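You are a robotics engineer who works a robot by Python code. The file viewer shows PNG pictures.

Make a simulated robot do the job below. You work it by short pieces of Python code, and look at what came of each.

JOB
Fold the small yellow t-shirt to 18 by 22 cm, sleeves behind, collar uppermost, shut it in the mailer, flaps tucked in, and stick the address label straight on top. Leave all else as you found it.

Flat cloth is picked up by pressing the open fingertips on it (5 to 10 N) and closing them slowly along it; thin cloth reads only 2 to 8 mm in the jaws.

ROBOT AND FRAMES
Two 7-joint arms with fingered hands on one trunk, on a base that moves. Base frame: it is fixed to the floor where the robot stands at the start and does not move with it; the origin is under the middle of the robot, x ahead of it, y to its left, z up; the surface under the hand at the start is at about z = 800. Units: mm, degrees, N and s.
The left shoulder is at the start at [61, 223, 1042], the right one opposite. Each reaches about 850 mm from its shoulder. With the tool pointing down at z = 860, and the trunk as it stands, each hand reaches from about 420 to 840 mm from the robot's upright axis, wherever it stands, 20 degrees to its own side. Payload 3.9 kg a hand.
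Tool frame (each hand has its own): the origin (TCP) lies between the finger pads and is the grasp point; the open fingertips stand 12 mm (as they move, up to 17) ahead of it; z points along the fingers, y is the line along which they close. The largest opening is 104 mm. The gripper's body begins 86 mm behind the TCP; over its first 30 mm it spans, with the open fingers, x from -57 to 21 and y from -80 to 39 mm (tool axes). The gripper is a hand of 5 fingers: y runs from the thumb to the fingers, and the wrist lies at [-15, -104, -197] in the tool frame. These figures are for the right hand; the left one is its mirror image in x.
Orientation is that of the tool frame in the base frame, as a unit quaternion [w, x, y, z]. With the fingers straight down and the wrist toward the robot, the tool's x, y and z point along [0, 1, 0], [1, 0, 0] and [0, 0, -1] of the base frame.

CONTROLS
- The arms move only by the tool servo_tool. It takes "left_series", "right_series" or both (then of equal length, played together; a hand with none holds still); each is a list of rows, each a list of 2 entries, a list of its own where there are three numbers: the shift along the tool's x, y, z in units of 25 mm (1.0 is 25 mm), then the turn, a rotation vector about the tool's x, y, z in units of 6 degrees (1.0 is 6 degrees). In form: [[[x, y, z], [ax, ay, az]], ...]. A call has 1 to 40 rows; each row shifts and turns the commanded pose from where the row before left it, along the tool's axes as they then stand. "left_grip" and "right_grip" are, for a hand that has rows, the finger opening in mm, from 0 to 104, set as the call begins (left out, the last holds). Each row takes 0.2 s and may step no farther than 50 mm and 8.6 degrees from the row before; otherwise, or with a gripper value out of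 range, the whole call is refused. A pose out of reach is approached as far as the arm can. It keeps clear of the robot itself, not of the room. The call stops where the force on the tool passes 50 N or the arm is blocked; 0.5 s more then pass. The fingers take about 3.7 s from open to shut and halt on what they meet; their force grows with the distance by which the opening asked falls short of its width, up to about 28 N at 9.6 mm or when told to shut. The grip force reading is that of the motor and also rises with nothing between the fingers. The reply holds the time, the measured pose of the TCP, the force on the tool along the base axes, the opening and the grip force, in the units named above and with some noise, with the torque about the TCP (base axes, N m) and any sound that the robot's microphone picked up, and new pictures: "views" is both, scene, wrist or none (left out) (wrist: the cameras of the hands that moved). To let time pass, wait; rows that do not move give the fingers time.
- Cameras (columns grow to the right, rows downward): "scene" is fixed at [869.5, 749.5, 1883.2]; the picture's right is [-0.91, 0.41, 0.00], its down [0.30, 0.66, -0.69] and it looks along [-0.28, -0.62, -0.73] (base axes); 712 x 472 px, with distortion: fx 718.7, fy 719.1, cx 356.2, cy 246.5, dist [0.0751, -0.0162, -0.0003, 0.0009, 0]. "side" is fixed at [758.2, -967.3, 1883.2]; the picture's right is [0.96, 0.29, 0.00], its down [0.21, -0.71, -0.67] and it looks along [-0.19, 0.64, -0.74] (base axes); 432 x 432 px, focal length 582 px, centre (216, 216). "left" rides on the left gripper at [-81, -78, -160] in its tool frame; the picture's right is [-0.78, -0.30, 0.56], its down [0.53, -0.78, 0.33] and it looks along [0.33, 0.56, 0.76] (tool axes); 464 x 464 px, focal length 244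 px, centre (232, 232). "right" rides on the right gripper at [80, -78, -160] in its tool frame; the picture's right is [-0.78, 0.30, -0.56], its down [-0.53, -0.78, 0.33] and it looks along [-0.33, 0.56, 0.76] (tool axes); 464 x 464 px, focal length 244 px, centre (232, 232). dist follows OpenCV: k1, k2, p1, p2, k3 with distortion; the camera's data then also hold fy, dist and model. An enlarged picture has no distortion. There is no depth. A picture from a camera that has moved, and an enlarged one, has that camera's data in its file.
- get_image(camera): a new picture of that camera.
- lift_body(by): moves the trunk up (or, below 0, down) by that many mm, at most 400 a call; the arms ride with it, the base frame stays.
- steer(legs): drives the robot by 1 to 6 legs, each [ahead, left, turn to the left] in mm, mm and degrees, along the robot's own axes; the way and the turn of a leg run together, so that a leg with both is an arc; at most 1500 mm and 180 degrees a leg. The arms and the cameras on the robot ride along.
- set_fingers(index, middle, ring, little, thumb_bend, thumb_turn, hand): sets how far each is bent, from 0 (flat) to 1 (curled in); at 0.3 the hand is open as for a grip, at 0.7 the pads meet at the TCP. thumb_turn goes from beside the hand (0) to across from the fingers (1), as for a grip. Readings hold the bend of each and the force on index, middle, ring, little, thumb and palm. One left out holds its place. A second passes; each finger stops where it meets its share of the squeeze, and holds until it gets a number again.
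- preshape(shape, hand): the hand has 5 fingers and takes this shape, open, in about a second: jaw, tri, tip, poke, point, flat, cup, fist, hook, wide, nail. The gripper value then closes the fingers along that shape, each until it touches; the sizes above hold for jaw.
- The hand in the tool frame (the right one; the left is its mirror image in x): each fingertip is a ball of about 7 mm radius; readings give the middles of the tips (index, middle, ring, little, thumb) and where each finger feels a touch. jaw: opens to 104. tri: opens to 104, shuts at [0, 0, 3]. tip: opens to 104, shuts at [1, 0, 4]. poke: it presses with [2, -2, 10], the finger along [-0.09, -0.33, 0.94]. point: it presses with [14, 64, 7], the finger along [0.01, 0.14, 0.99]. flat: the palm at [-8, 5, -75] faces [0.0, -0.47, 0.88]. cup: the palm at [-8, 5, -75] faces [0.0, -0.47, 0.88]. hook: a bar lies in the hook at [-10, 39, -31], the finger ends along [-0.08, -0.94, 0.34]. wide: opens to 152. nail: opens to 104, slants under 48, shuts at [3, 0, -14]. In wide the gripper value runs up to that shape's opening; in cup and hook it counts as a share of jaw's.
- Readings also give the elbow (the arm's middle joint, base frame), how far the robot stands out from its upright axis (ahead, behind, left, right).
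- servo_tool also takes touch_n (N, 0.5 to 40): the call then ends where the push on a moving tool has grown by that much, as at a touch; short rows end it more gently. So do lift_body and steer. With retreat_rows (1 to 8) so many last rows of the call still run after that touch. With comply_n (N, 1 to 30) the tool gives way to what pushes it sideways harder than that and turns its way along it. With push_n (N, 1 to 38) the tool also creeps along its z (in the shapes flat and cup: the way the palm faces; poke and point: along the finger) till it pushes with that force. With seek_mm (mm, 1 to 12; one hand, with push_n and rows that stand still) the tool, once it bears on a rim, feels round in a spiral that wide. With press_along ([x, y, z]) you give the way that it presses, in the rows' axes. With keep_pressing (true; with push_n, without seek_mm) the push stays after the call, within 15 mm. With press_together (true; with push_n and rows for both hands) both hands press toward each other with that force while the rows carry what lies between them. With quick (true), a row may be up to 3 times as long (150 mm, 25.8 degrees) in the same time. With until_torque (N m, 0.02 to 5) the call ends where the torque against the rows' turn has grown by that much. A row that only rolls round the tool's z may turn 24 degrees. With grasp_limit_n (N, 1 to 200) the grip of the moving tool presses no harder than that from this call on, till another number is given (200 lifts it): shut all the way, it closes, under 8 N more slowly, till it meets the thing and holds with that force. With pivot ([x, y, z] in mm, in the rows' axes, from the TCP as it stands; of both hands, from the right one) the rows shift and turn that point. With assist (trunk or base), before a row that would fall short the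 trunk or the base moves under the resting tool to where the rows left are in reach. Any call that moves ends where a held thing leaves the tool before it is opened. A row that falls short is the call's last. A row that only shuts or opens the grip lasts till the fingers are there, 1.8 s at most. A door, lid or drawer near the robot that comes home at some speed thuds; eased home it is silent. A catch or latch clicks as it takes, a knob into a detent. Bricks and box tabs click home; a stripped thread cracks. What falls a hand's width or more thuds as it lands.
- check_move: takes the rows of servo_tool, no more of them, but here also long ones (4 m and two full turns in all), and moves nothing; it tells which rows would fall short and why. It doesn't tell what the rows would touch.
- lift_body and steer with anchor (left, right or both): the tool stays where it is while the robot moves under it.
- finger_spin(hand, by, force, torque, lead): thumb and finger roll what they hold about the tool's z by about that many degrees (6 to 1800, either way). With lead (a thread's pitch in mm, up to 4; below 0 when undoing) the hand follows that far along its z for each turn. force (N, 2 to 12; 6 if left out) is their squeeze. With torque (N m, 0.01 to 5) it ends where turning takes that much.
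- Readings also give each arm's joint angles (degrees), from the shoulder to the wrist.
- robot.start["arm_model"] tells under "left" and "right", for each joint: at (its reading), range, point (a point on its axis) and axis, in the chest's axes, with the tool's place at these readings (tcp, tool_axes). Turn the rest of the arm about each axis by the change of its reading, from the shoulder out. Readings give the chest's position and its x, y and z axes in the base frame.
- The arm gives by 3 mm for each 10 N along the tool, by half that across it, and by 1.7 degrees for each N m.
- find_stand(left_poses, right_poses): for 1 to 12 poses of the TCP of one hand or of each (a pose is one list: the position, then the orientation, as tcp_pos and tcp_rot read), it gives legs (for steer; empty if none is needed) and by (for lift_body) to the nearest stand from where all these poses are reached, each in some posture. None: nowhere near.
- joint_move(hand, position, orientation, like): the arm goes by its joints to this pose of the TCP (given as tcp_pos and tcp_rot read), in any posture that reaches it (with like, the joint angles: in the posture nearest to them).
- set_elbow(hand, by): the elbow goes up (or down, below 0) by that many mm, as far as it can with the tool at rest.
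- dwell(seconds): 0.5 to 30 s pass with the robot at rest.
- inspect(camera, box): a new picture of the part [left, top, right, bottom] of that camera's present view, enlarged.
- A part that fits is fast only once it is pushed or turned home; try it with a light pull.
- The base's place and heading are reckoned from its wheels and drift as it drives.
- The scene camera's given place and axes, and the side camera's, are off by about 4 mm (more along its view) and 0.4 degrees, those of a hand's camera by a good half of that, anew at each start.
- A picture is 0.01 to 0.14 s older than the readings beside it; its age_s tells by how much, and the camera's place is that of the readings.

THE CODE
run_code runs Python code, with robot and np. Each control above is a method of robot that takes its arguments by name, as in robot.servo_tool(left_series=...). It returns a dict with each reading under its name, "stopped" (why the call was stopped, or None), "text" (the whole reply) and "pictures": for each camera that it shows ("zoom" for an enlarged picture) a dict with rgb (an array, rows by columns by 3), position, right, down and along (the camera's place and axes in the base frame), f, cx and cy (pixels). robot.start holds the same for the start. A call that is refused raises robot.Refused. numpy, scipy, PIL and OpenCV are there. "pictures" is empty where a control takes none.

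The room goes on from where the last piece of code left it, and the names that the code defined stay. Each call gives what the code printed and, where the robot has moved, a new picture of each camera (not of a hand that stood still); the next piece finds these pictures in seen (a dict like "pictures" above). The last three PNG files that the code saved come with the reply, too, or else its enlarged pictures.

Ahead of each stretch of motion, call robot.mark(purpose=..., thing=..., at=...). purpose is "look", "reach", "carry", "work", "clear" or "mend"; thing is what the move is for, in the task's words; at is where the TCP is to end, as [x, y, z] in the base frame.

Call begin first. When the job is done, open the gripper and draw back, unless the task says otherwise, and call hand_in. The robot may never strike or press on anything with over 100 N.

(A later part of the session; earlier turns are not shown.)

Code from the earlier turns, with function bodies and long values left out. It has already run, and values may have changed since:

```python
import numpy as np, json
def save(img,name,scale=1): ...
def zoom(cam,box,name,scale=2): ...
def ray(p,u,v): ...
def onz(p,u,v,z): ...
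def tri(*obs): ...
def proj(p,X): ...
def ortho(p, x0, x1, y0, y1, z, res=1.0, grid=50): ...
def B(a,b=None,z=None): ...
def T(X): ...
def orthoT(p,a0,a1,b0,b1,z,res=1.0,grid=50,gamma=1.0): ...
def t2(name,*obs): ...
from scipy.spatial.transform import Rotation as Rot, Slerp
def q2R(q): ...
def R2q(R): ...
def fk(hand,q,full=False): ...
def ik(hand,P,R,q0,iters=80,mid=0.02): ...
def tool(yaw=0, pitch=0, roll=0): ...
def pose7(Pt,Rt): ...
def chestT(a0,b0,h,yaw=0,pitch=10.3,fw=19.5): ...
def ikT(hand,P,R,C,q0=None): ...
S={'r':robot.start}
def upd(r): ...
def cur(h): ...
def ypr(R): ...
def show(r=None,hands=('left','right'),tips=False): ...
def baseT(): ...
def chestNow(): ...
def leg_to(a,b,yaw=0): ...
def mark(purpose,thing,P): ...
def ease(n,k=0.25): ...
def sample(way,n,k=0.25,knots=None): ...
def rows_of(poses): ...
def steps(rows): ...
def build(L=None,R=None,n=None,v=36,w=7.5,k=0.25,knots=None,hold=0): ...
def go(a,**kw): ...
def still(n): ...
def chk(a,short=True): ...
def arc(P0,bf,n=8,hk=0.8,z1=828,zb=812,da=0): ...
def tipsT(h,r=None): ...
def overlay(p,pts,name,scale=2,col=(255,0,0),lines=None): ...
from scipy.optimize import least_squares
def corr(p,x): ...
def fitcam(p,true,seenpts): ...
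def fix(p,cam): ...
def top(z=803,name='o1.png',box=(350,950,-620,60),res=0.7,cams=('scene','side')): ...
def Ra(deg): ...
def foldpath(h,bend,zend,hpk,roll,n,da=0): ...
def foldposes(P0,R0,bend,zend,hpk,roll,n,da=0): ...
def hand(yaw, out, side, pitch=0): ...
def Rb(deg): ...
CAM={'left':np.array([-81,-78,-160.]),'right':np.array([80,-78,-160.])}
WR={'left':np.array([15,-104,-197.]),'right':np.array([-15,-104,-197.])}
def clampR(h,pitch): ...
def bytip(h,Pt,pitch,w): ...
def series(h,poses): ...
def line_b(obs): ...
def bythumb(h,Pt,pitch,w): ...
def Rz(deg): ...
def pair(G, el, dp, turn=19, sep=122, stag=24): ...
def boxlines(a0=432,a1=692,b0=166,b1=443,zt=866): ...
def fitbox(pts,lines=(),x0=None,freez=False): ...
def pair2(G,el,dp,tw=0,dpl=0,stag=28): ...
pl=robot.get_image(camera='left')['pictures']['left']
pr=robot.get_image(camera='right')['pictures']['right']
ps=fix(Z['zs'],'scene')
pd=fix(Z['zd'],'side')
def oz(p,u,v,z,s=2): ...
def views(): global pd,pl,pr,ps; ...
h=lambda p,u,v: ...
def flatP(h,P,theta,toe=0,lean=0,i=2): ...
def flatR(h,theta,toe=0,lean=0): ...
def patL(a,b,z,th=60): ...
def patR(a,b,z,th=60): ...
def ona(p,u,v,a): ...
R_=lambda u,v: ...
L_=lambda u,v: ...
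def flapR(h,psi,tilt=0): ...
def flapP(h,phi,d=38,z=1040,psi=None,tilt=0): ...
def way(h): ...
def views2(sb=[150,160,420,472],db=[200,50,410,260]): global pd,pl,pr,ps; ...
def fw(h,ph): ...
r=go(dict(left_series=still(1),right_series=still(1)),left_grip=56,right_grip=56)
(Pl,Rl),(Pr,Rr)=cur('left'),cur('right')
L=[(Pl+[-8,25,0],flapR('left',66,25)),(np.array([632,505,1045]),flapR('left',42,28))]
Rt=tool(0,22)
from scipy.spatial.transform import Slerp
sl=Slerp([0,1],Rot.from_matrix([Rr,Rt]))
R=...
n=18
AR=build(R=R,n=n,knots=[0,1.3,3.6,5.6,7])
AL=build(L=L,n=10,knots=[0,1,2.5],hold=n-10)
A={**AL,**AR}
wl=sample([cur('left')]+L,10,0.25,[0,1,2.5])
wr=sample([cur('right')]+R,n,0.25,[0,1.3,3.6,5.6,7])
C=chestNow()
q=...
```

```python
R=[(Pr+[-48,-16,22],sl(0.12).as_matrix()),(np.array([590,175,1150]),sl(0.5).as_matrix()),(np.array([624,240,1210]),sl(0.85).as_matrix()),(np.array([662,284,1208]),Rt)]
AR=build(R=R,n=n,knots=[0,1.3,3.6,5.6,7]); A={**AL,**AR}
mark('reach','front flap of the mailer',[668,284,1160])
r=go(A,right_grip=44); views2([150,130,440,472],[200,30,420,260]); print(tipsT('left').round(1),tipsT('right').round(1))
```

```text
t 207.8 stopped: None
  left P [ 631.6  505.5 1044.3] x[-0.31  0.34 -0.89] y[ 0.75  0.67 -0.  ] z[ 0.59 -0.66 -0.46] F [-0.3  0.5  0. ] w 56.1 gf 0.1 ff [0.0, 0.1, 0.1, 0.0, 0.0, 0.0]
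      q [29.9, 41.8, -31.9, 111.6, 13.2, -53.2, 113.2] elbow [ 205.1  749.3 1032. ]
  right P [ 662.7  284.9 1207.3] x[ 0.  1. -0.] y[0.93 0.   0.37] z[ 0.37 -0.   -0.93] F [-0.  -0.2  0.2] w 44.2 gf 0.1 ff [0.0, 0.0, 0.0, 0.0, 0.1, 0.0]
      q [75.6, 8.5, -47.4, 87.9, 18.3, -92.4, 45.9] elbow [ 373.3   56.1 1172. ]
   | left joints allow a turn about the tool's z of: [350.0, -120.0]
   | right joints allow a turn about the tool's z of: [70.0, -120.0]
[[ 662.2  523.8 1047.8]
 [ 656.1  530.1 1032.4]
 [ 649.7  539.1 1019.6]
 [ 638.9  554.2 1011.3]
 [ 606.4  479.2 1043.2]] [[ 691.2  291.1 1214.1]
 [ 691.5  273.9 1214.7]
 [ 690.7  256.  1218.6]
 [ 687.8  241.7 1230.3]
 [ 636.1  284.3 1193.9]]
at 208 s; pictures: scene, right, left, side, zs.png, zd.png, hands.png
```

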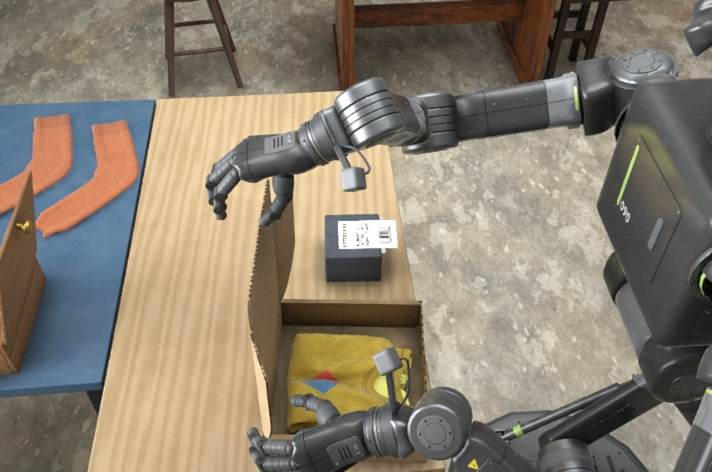

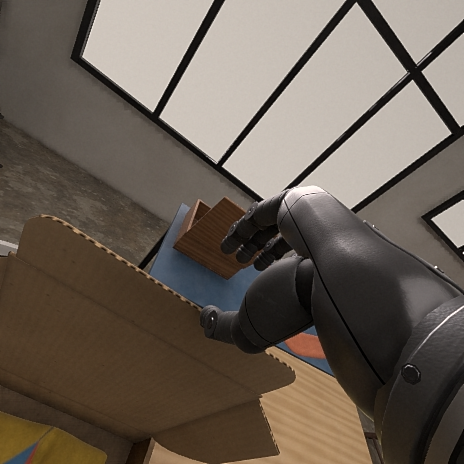

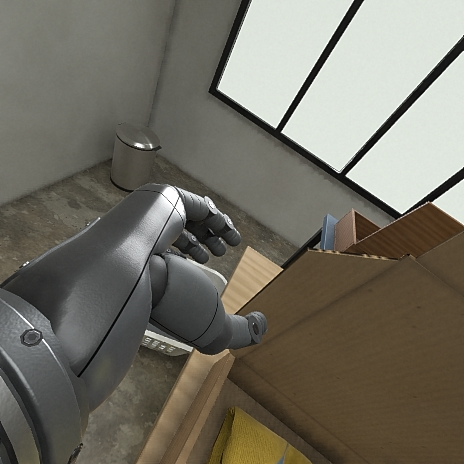

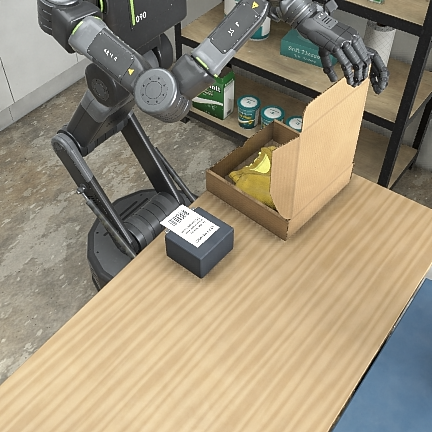

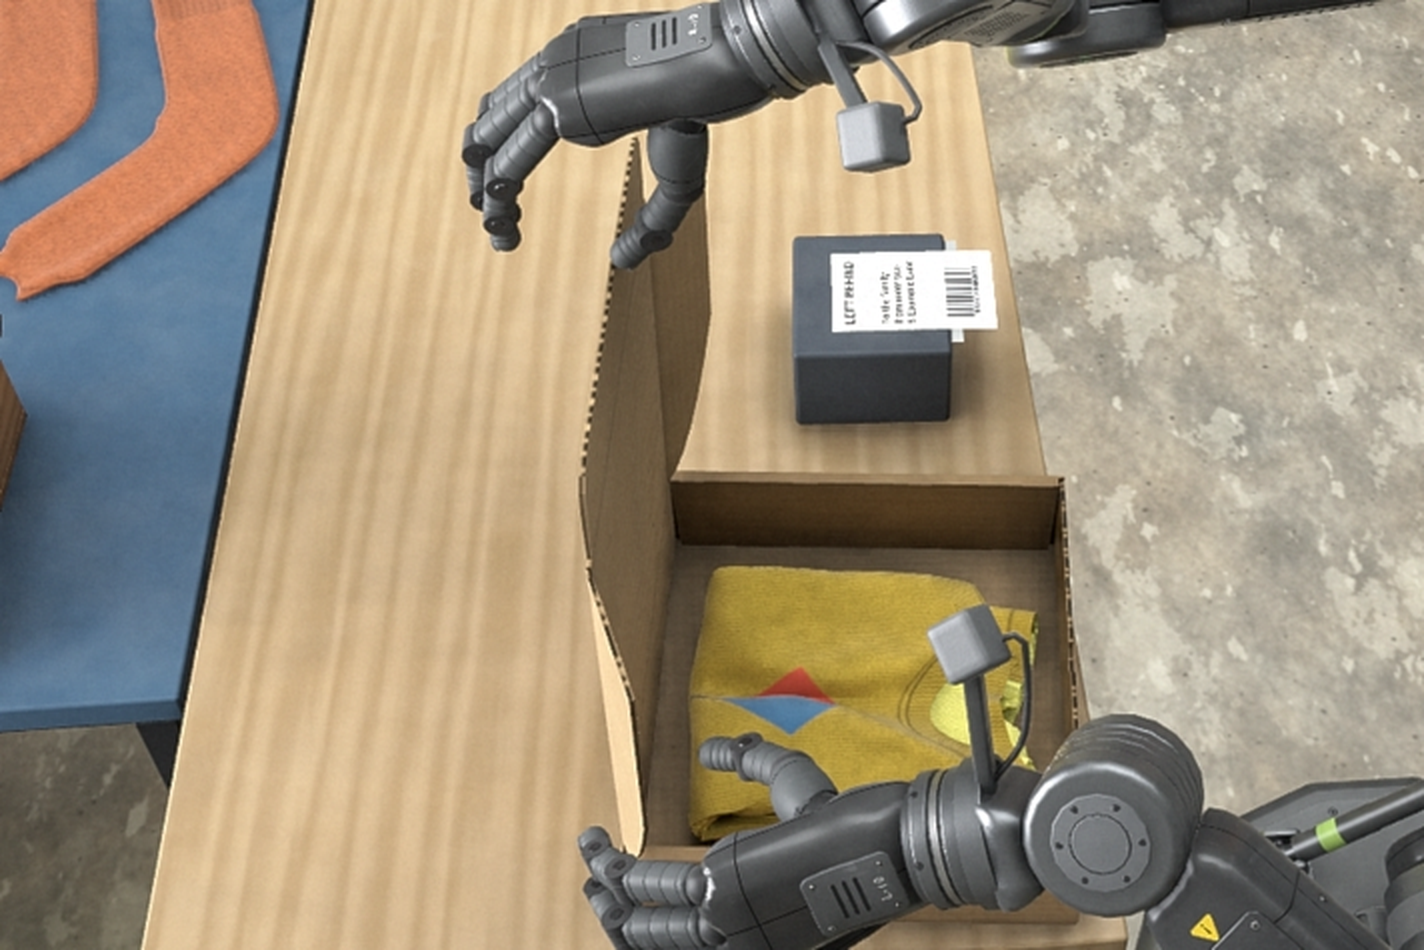

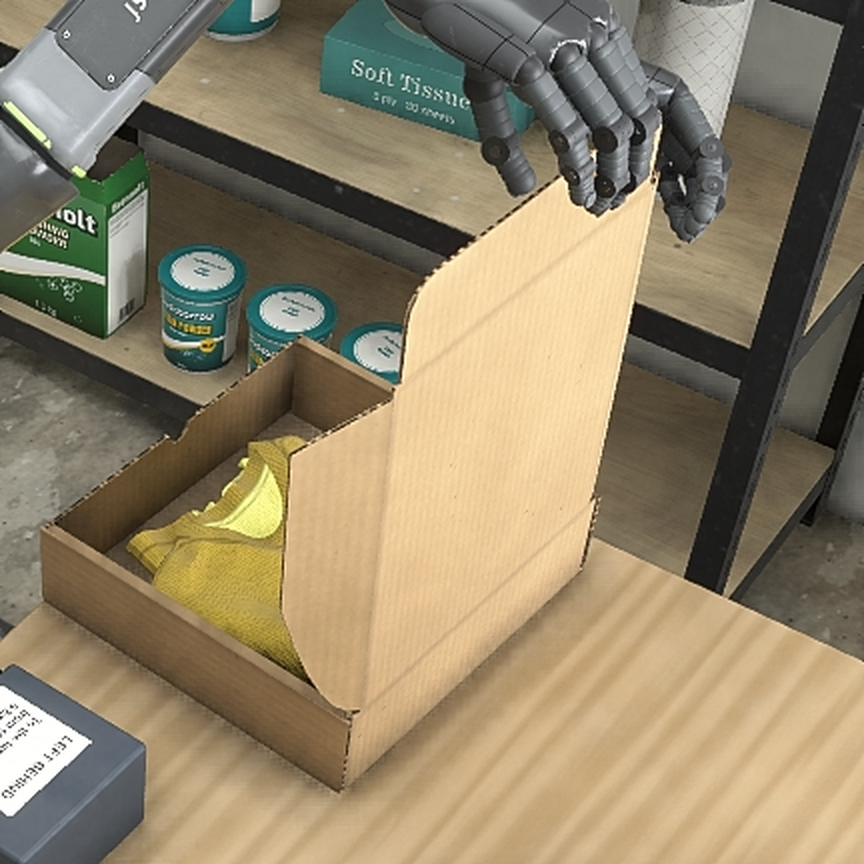

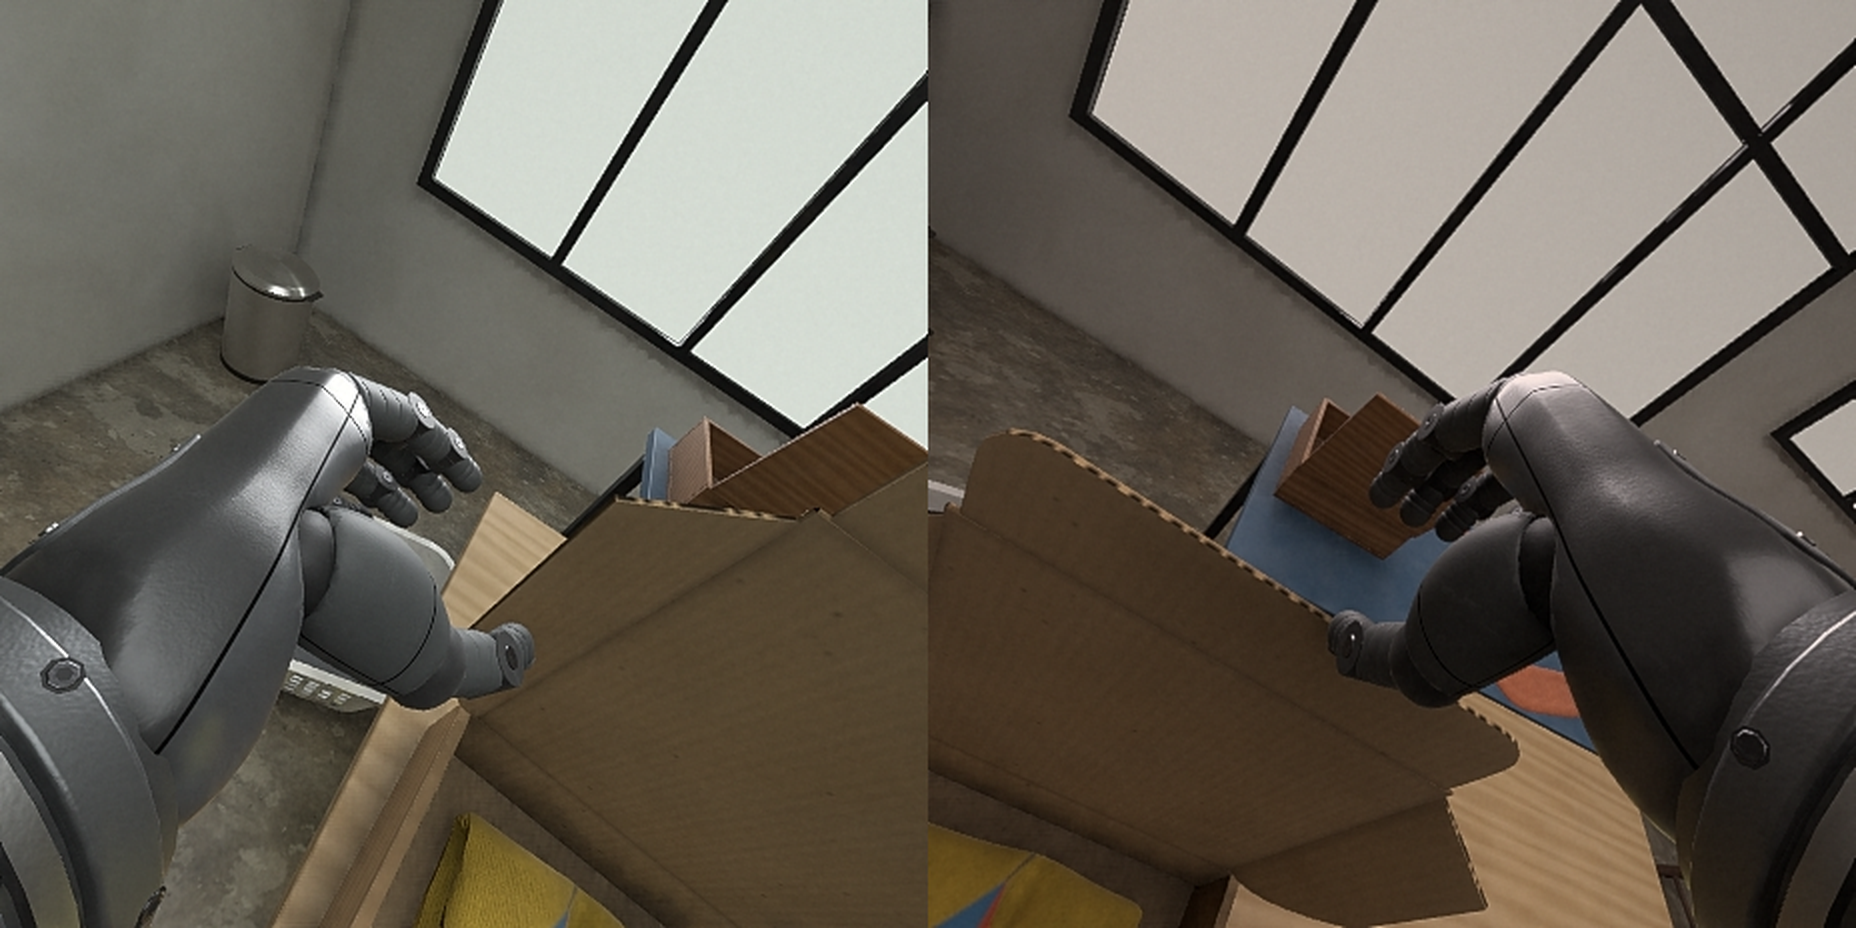

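```python
X={}
X['BR rim']=t2('BR rim',h(ps,673,473),h(pd,353,713))
X['FR rim']=t2('FR rim',h(ps,1063,478),h(pd,42,528))
X['R flap bend']=t2('R flap bend',h(ps,709,320),h(pd,282,607))
for nm,p,u,v,z in [('FL rim',pd,300,337,866),('FL bottom',ps,1076,922,800),('FR bottom',pd,44,600,800),('BR bottom',pd,343,792,800),('BL bottom',pd,582,568,800),('BL rim',pd,598,498,866),('R flap top',pd,290,455,1097),('R lid corner',pd,400,385,1122),('L lid corner',ps,588,570,1122),('L flap top',ps,633,700,1097)]:
    print(nm,oz(p,u,v,z))
for hh,i,s_,d_ in (('right',4,(626,254),(519,181)),('right',0,(506,238),None),('left',4,(714,755),None),('left',0,(594,842),None)):
    P=tipsT(hh)[i]; print(hh,i,P.round(1),'scene',(proj(ps,B([P]))[0]*2).round(),s_,'side',(proj(pd,B([P]))[0]*2).round(),d_, 'onz',oz(ps,*s_,P[2]))
t2('R thumb',h(ps,626,254),h(pd,519,181))
R_=lambda u,v:(pr,(u-928)/2,v/2); L_=lambda u,v:(pl,u/2,v/2)
t2('L lid corner (hands)',L_(819,512),R_(946,505))
for nm,o,z in (('R lid corner',R_(1452,796),1122),('R lid corner',R_(1452,796),1128),('L lid corner',R_(946,505),1122),('L lid corner',L_(819,512),1122),('tuck top',R_(1200,530),1184),('tuck top',R_(1200,530),1190),('tuck top',R_(1500,730),1184),('tuck top',R_(1050,440),1184)): print(nm,T(onz(*o,z)).round(1))
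```

```text
BR rim T [638.1 170.6 872.2] err [2.4, 2.4]
FR rim T [383.3 190.7 868.4] err [0.1, 0.1]
R flap bend T [604.9 132.8 975.3] err [0.2, 0.2]
FL rim [410.8 467.3 866. ]
FL bottom [409.6 464.9 800. ]
FR bottom [384.  190.6 800. ]
BR bottom [642.7 167.8 800. ]
BL bottom [668.9 441.9 800. ]
BL rim [668.2 442.6 866. ]
R flap top [ 604.2  126.5 1097. ]
R lid corner [ 634.8  184.4 1122. ]
L lid corner [ 657.6  431.3 1122. ]
L flap top [ 638.4  488.2 1097. ]
right 4 [ 636.1  284.3 1193.9] scene [623. 240.] (626, 254) side [513. 186.] (519, 181) onz [ 634.5  294.4 1193.9]
right 0 [ 691.2  291.1 1214.1] scene [504. 226.] (506, 238) side [618. 184.] None onz [ 690.   299.7 1214.1]
left 4 [ 606.4  479.2 1043.2] scene [710. 741.] (714, 755) side [587. 225.] None onz [ 604.6  487.  1043.2]
left 0 [ 662.2  523.8 1047.8] scene [591. 827.] (594, 842) side [699. 216.] None onz [ 660.5  531.6 1047.8]
R thumb T [ 635.1  292.6 1191.9] err [0.4, 0.4]
L lid corner (hands) T [ 653.3  424.8 1127.9] err [0.3, 0.3]
R lid corner [ 629.7  171.5 1122. ]
R lid corner [ 626.8  177.2 1128. ]
L lid corner [ 656.7  426.3 1122. ]
L lid corner [ 668.   414.6 1122. ]
tuck top [ 650.3  349.  1184. ]
tuck top [ 645.3  349.7 1190. ]
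tuck top [ 632.1  201.8 1184. ]
tuck top [ 653.7  403.1 1184. ]
at 208 s; pictures: none, as the robot has not moved
```

```python
BX=dict(H=np.array([654.,298.5,867.]),yaw=-5.5)
def lidpt(r,w,v,be):
    be=np.radians(be); return BX['H']+Rz(BX['yaw'])@np.array([-r*np.cos(be)-w*np.sin(be),v,r*np.sin(be)-w*np.cos(be)])
def tuckP(ph,p,be=88,d=37,v=5):
    return (lidpt(256+d*np.cos(np.radians(ph)),d*np.sin(np.radians(ph)),v,be),tool(BX['yaw'],p))
print(tuckP(0,22)[0],lidpt(256,0,126.5,88),lidpt(256,0,-126.5,88))
E=tuckP(0,22)
A=build(R=[(np.array([648,295,1204]),tool(-3,22)),(E[0]+[0,-1,22],E[1]),E],n=6,knots=[0,1,2,3])
mark('reach','front flap of the mailer',E[0])
r=go(A,right_grip=36)
mark('work','front flap of the mailer',E[0])
r=go(dict(right_series=still(1)),right_grip=0,grasp_limit_n=18); print(tipsT('right').round(1),r['right_torque'])
views2([150,130,440,472],[200,30,420,260])
```

```text
[ 644.3  304.5 1159.8] [ 657.2  425.3 1122.8] [ 633.   173.4 1122.8]
t 209.5 stopped: None
  right P [ 644.2  304.  1160.4] x[ 0.1  1.  -0. ] y[ 0.92 -0.09  0.38] z[ 0.37 -0.04 -0.93] F [ 0.  -0.3  0. ] w 37.0 gf 0.1 ff [0.1, 0.0, 0.0, 0.0, 0.1, 0.0]
      q [71.1, 6.7, -52.9, 91.3, 10.9, -96.1, 54.8] elbow [ 367.    67.6 1146. ]
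   | right joints allow a turn about the tool's z of: [40.0, -140.0]
t 211.7 stopped: None
  right P [ 644.2  303.9 1159.7] x[ 0.09  1.   -0.  ] y[ 0.92 -0.08  0.37] z[ 0.37 -0.04 -0.93] F [-0.2 -0.9 -0.1] w 0.0 gf 18.1 ff [9.7, 3.0, 3.0, 0.5, 16.4, 0.1]
      q [71.0, 6.7, -52.9, 91.3, 11.1, -96.1, 54.6] elbow [ 367.    67.6 1146. ]
   | right joints allow a turn about the tool's z of: [40.0, -140.0]
[[ 649.7  307.6 1157.7]
 [ 647.6  291.8 1158.3]
 [ 644.2  275.8 1160.7]
 [ 641.7  260.5 1173.2]
 [ 636.5  305.3 1154.3]] [0.09, 0.02, 0.19]
at 212 s; pictures: scene, right, side, zs.png, zd.png, hands.png
```

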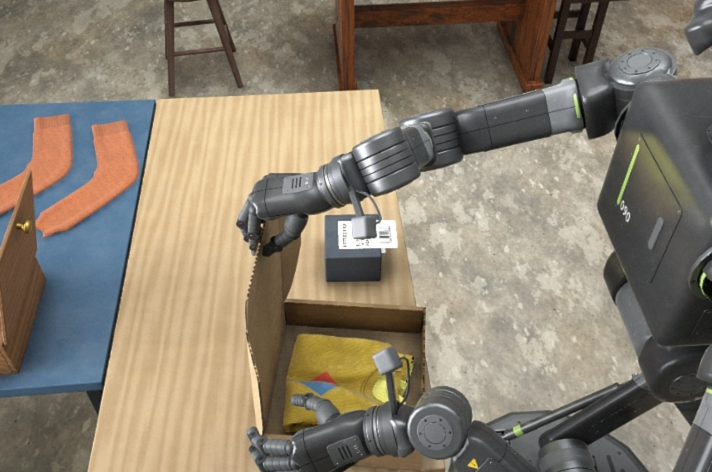

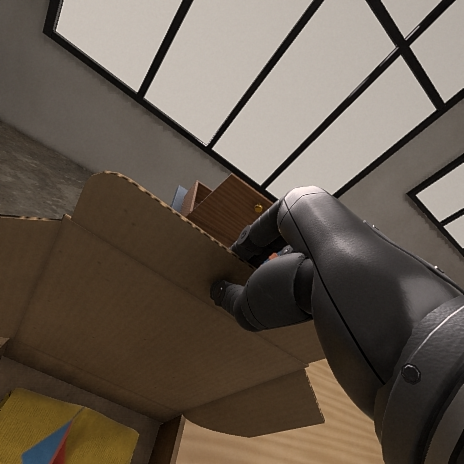

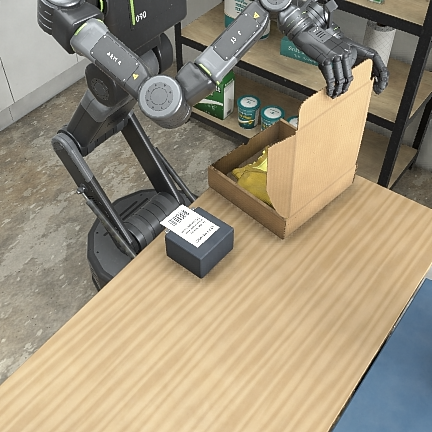

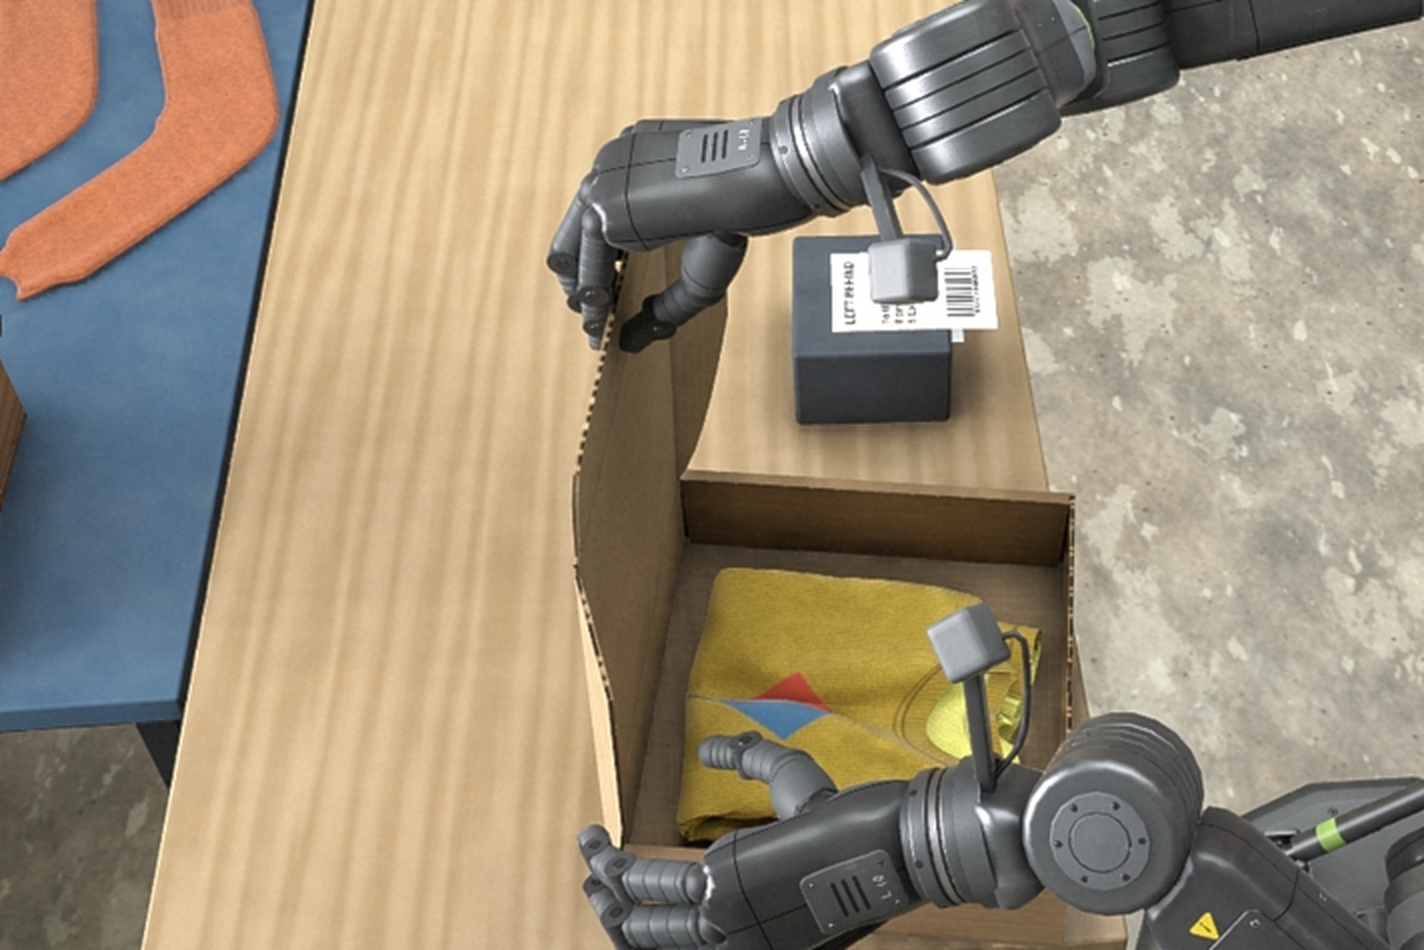

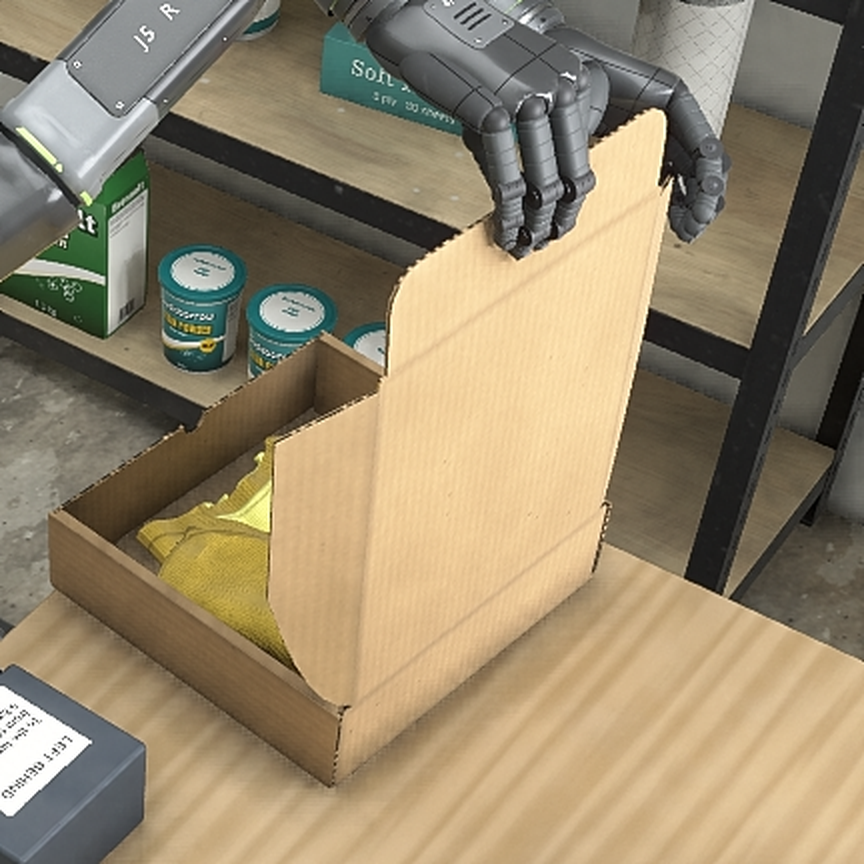

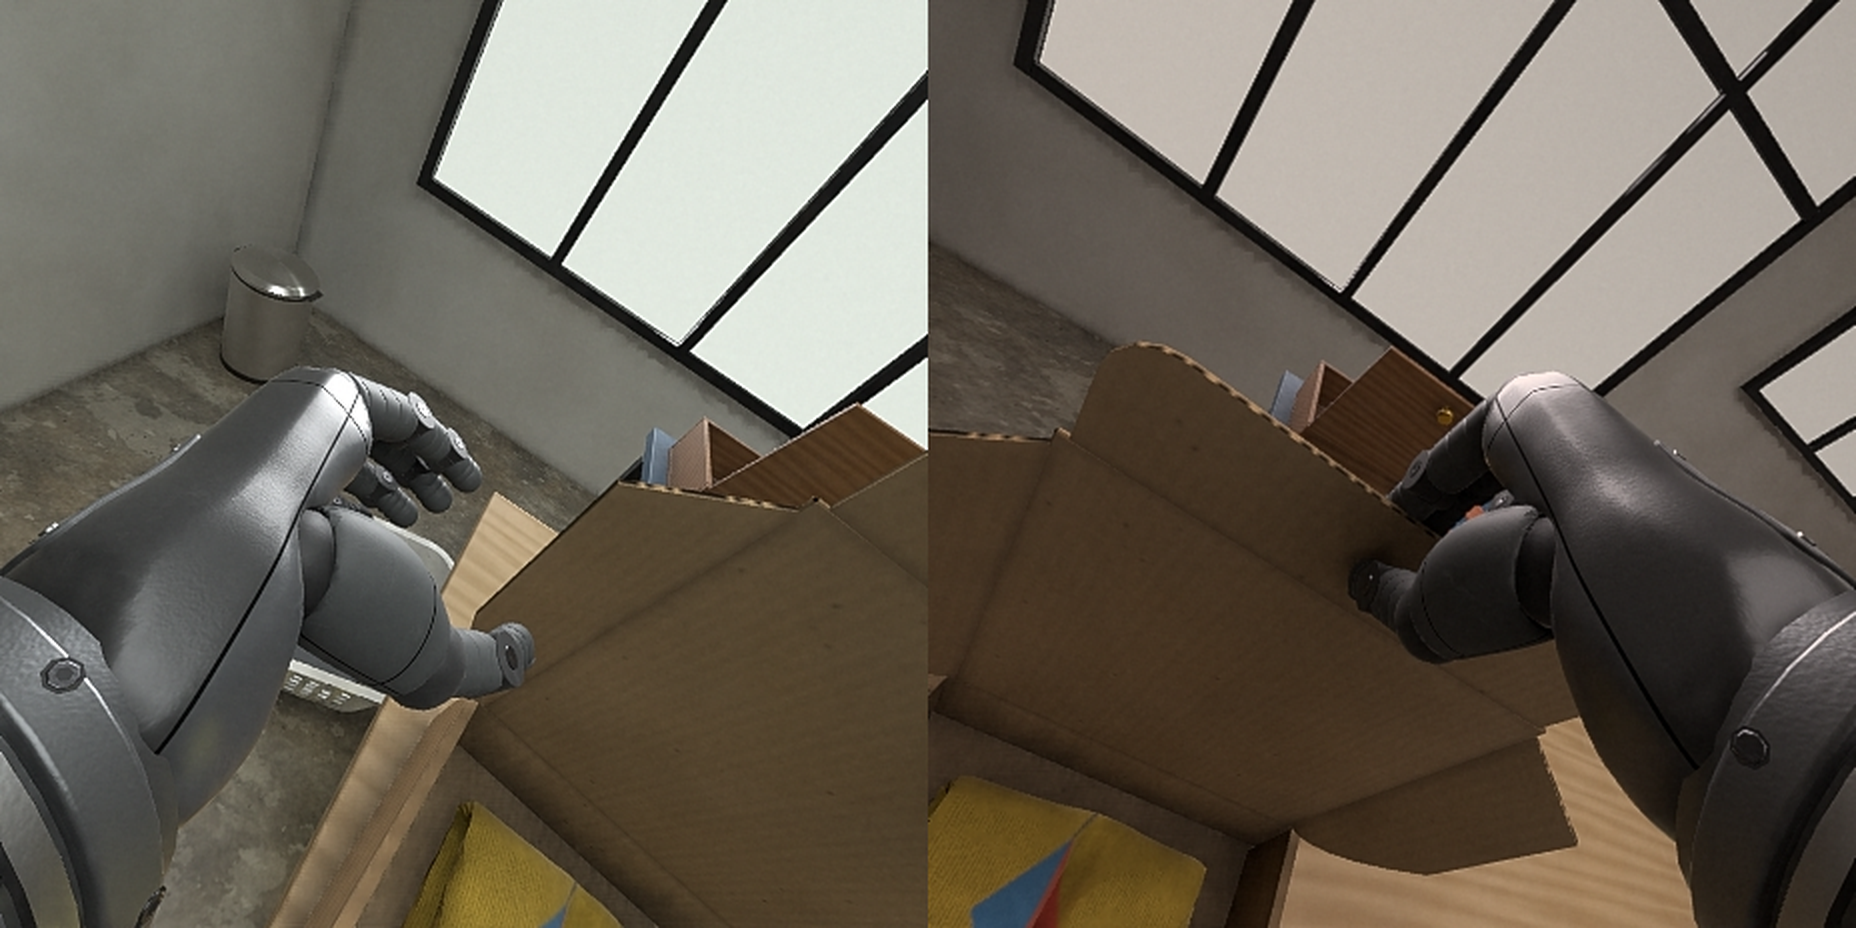

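```python
for nm,p,u,v,z in [('FL rim',pd,325,333,866),('FR bottom',pd,52,585,800),('BR bottom',pd,332,786,800),('BL bottom',pd,594,574,800),('FR rim',ps,1076,494,866),('BR rim',ps,683,471,866)]:
    print(nm,oz(p,u,v,z)+[1.5,-8.5,0])
def tuckP2(ph,p,C,yaw,d=37,v=5,bias=4):
    # C: middle of the crease
    Q=Rz(yaw); f=np.radians(ph); Rp=tool(0,ph)@tool(0,0).T
    return (np.array(C,float)+Q@np.array([-d*np.sin(f),v,d*np.cos(f)]),Q@Rp@Rz(bias)@tool(0,p-ph))
C0=np.array([644.5,299,1123.]); C1=np.array([684,298,1125.])
print(tuckP2(2,22,C0,-9.5)[0],cur('right')[0])
poses=[]
for s in np.clip(ease(11,0.25),0,1)[1:]:
    poses.append(tuckP2(2+43*s,22+43*s,C0+(C1-C0)*s,-9.5+10*s))
A=dict(right_series=series('right',poses)); chk(A)
mark('work','front flap of the mailer',poses[-1][0])
r=go(A); print(tipsT('right').round(1),r['right_torque'])
views2([150,130,440,472],[200,30,420,260])
```

```text
FL rim [424.6 473.7 866. ]
FR bottom [381.1 197.1 800. ]
BR bottom [635.9 159.4 800. ]
BL bottom [680. 433. 800.]
FR rim [377.8 194.1 866. ]
BR rim [631.2 154.8 866. ]
[ 644.1  304.1 1160. ] [ 644.2  303.9 1159.7]
{'right_series': (11, array([2.4, 5.1]))} every row is in reach
t 214.8 stopped: None
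  right P [ 657.9  303.  1152. ] x[-0.05  1.   -0.05] y[0.43 0.07 0.9 ] z[ 0.9   0.02 -0.43] F [-0.3 -0.4  0. ] w 0.0 gf 18.5 ff [13.3, 2.6, 1.4, 1.7, 20.0, 0.1]
      q [58.6, 19.3, -68.8, 101.2, -34.9, -66.6, 76.7] elbow [ 325.5    0.4 1082. ]
   | right joints allow a turn about the tool's z of: [90.0, -110.0]
[[ 663.5  307.7 1155. ]
 [ 662.6  292.5 1154. ]
 [ 659.6  276.8 1154.8]
 [ 650.9  258.9 1161.6]
 [ 655.8  303.1 1142.7]] [0.02, 0.4, 0.01]
at 215 s; pictures: scene, right, side, zs.png, zd.png, hands.png
```

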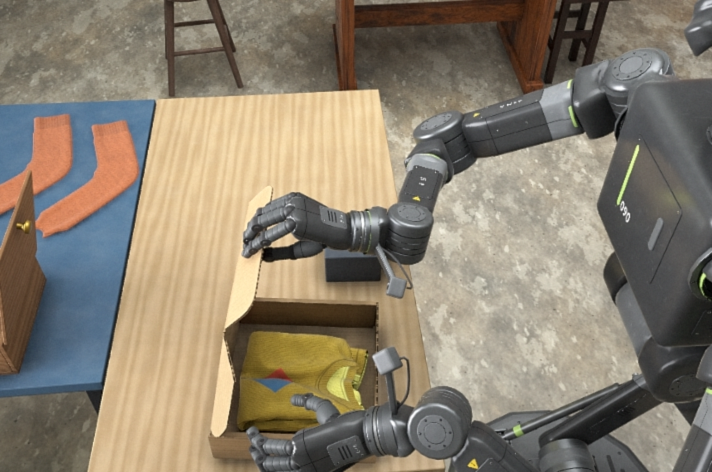

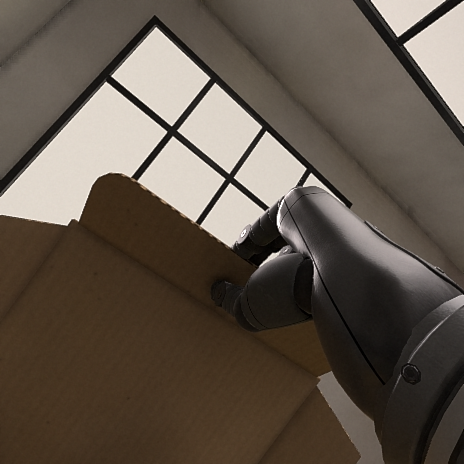

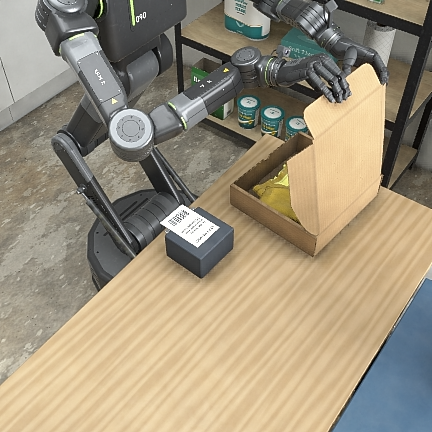

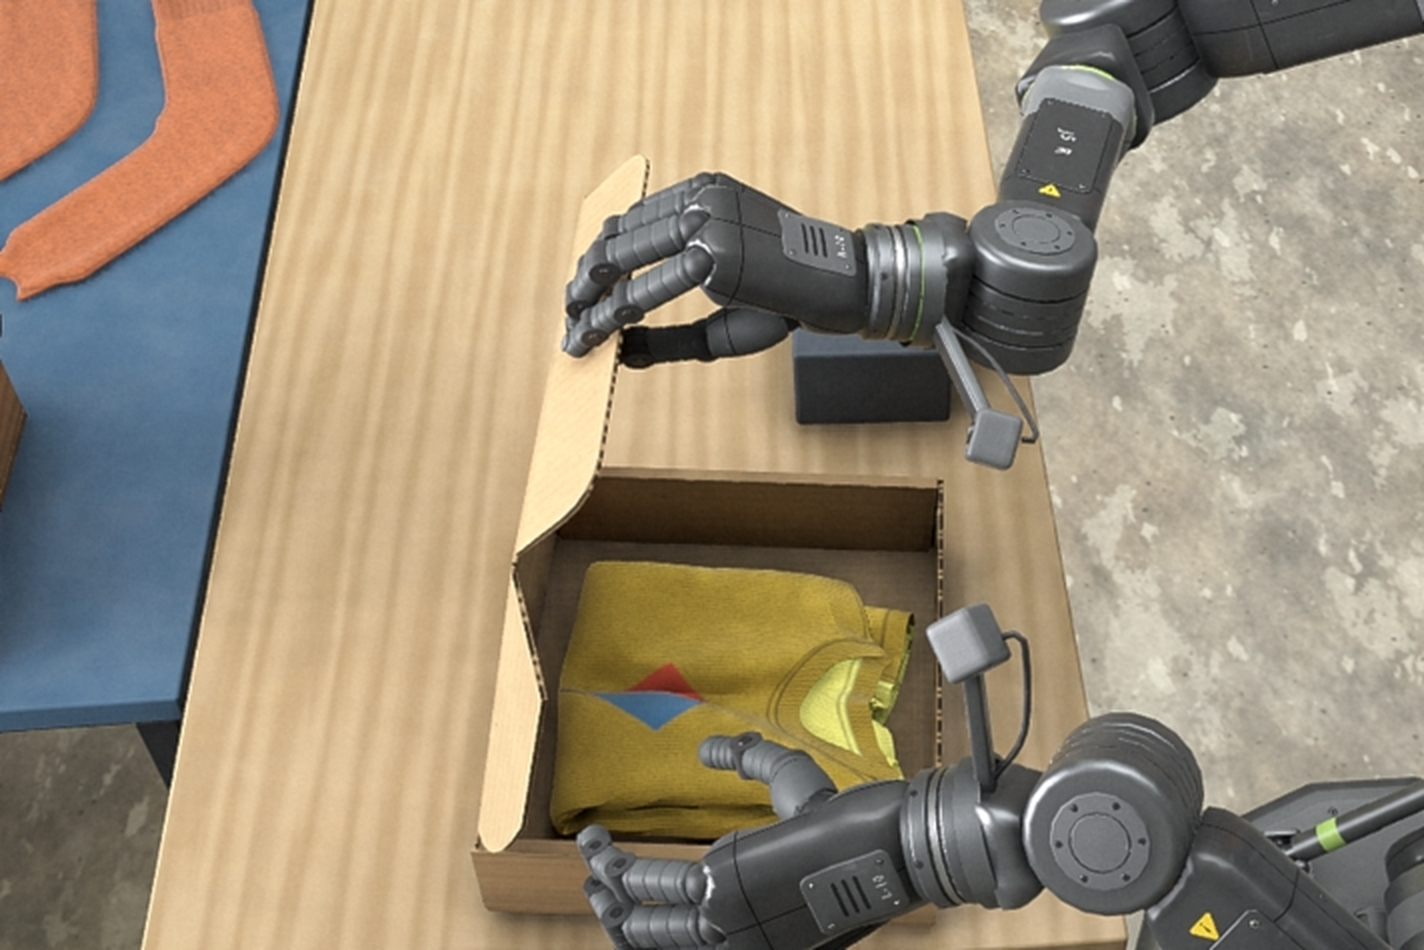

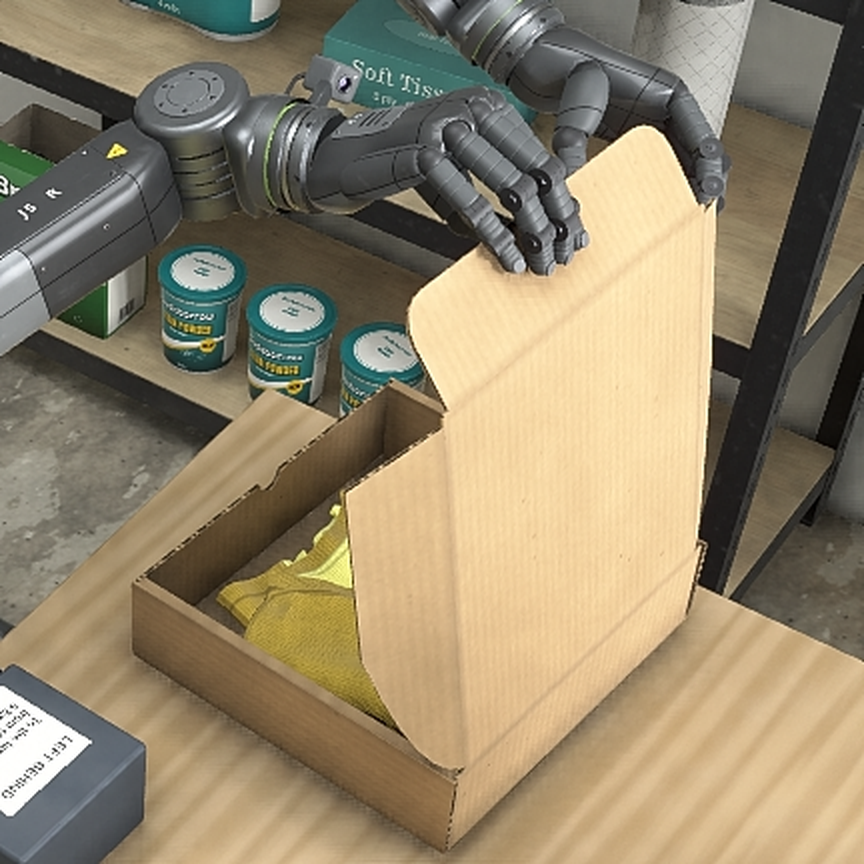

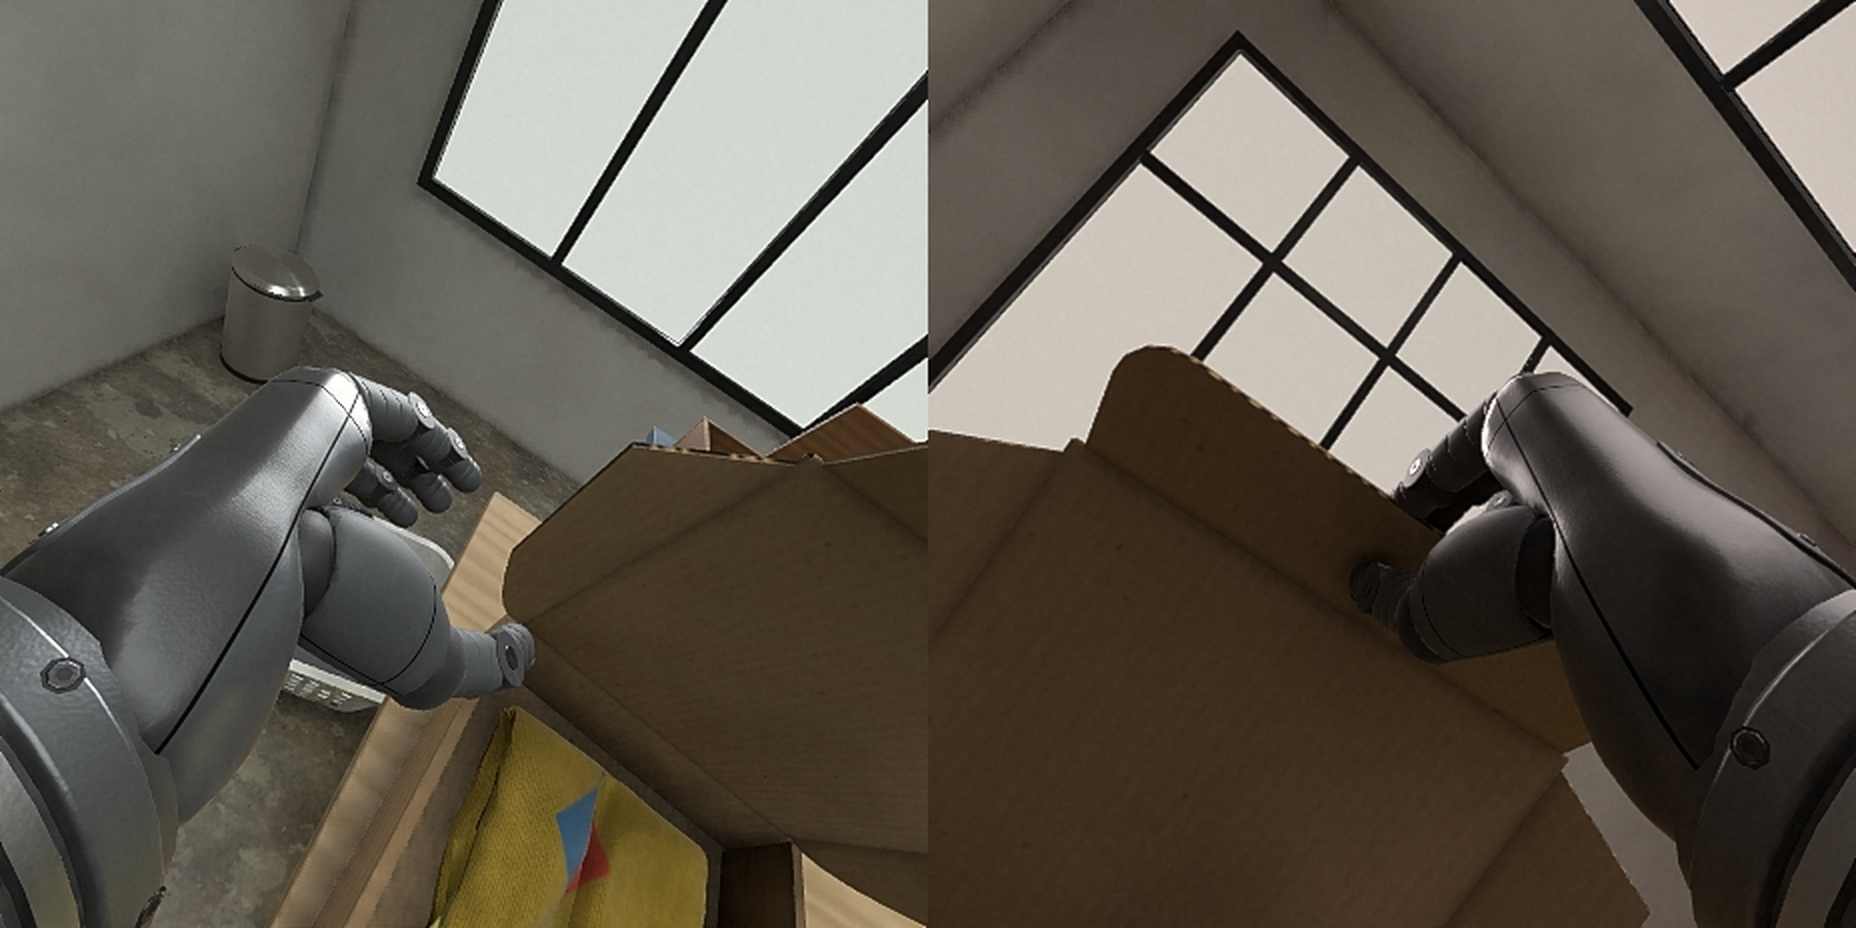

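```python
OFF=np.array([1.5,-8.5,0.])
def boxpts(x):
    Ha,Hb,yaw,be,ft,fl,fr=x[:7]; Q=Rz(yaw); H=np.array([Ha,Hb,867.]); b=np.radians(be); D={}
    for n1,u in (('B',1),('F',-259)):
        for n2,v in (('L',138.5),('R',-138.5)):
            D[n1+n2+'r']=H+Q@[u,v,0]; D[n1+n2+'b']=H+Q@[u,v,-67]
    lp=lambda r,w,v:H+Q@np.array([-r*np.cos(b)-w*np.sin(b),v,r*np.sin(b)-w*np.cos(b)])
    lp=lambda r,w,v:H+Q@np.array([-r*np.cos(b)-w*np.sin(b)*1,v,r*np.sin(b)-w*np.cos(b)])
    for n2,s,f in (('L',1,fl),('R',-1,fr)):
        f=np.radians(f); D['LC'+n2]=lp(257,0,s*126.5); D['H'+n2]=lp(4,0,s*126.5)
        D['FT'+n2]=lp(230,58*np.sin(f),s*(126.5+58*np.cos(f))); D['FB'+n2]=lp(113,58*np.sin(f),s*(126.5+58*np.cos(f)))
        t=np.radians(ft); D['T'+n2]=lp(257+62*np.cos(t),62*np.sin(t),s*100)
    return D
def fitB(obs,x0,lines=(),free=range(7)):
    x0=np.array(x0,float); free=list(free)
    def full(y): x=x0.copy(); x[free]=y; return x
    def pj(p,P,fx): return proj(p,B(np.atleast_2d(P)-(OFF if fx else 0)))*2
    def f(y):
        D=boxpts(full(y)); e=[]
        for p,nm,u,v in obs: e+=list(pj(p,D[nm],p is not pl and p is not pr)[0]-[u,v])
        for p,n1,n2,u,v in lines:
            q=pj(p,[D[n1],D[n2]],p is not pl and p is not pr); d=(q[1]-q[0])/np.linalg.norm(q[1]-q[0]); w=np.array([u,v])-q[0]; e.append(d[0]*w[1]-d[1]*w[0])
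        return np.r_[e,(y-x0[free])*0.02]
    s=least_squares(f,x0[free]); x=full(s.x); print('Ha,Hb,yaw,beta,tuck,flapL,flapR',x.round(1).tolist(),'res',np.round(s.fun[:-len(free)]).astype(int).tolist()); return x
def drawB(x,p,name):
    D=boxpts(x); o=OFF if (p is not pl and p is not pr) else 0
    L=[['BLr','BRr','FRr','FLr','BLr'],['BLb','BRb','FRb','FLb','BLb'],['HL','LCL','LCR','HR'],['LCL','FTL','FBL','HL'],['LCR','FTR','FBR','HR'],['LCL','TL','TR','LCR']]
    overlay(p,None,name,2,lines=[[D[k]-o for k in l] for l in L])
xb=fitB([(ps,'FRr',942,480),(ps,'BLr',472,851),(ps,'BLb',486,911),(ps,'LCL',515,560),(ps,'FTL',545,700),(ps,'LCR',584,200),(pd,'FRr',134,583),(pd,'FRb',134,653),(pd,'BRb',447,851),(pd,'BRr',460,771),(pd,'FLr',394,380),(pd,'BLr',706,544),(pd,'BLb',690,614),(pd,'LCR',444,415),(pd,'FTR',346,491),(pd,'LCL',704,207)],[720,298,-5,80,35,25,25],lines=[(ps,'TL','TR',610,400),(pd,'TL','TR',450,265),(pd,'TL','TR',600,150)])
drawB(xb,ps,'o1.png'); drawB(xb,pd,'o2.png')
```

```text
Ha,Hb,yaw,beta,tuck,flapL,flapR [735.0, 288.9, -6.2, 77.9, 31.7, 27.0, 31.2] res [1, 3, 0, 9, 3, 6, -3, 16, 2, 8, 0, 7, -1, -2, -3, -2, -6, 6, -6, 18, -4, 1, -4, 9, -8, 9, -1, 5, -1, 1, -3, 5, -2, 6, 7]
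at 215 s; pictures: o1.png, o2.png
```

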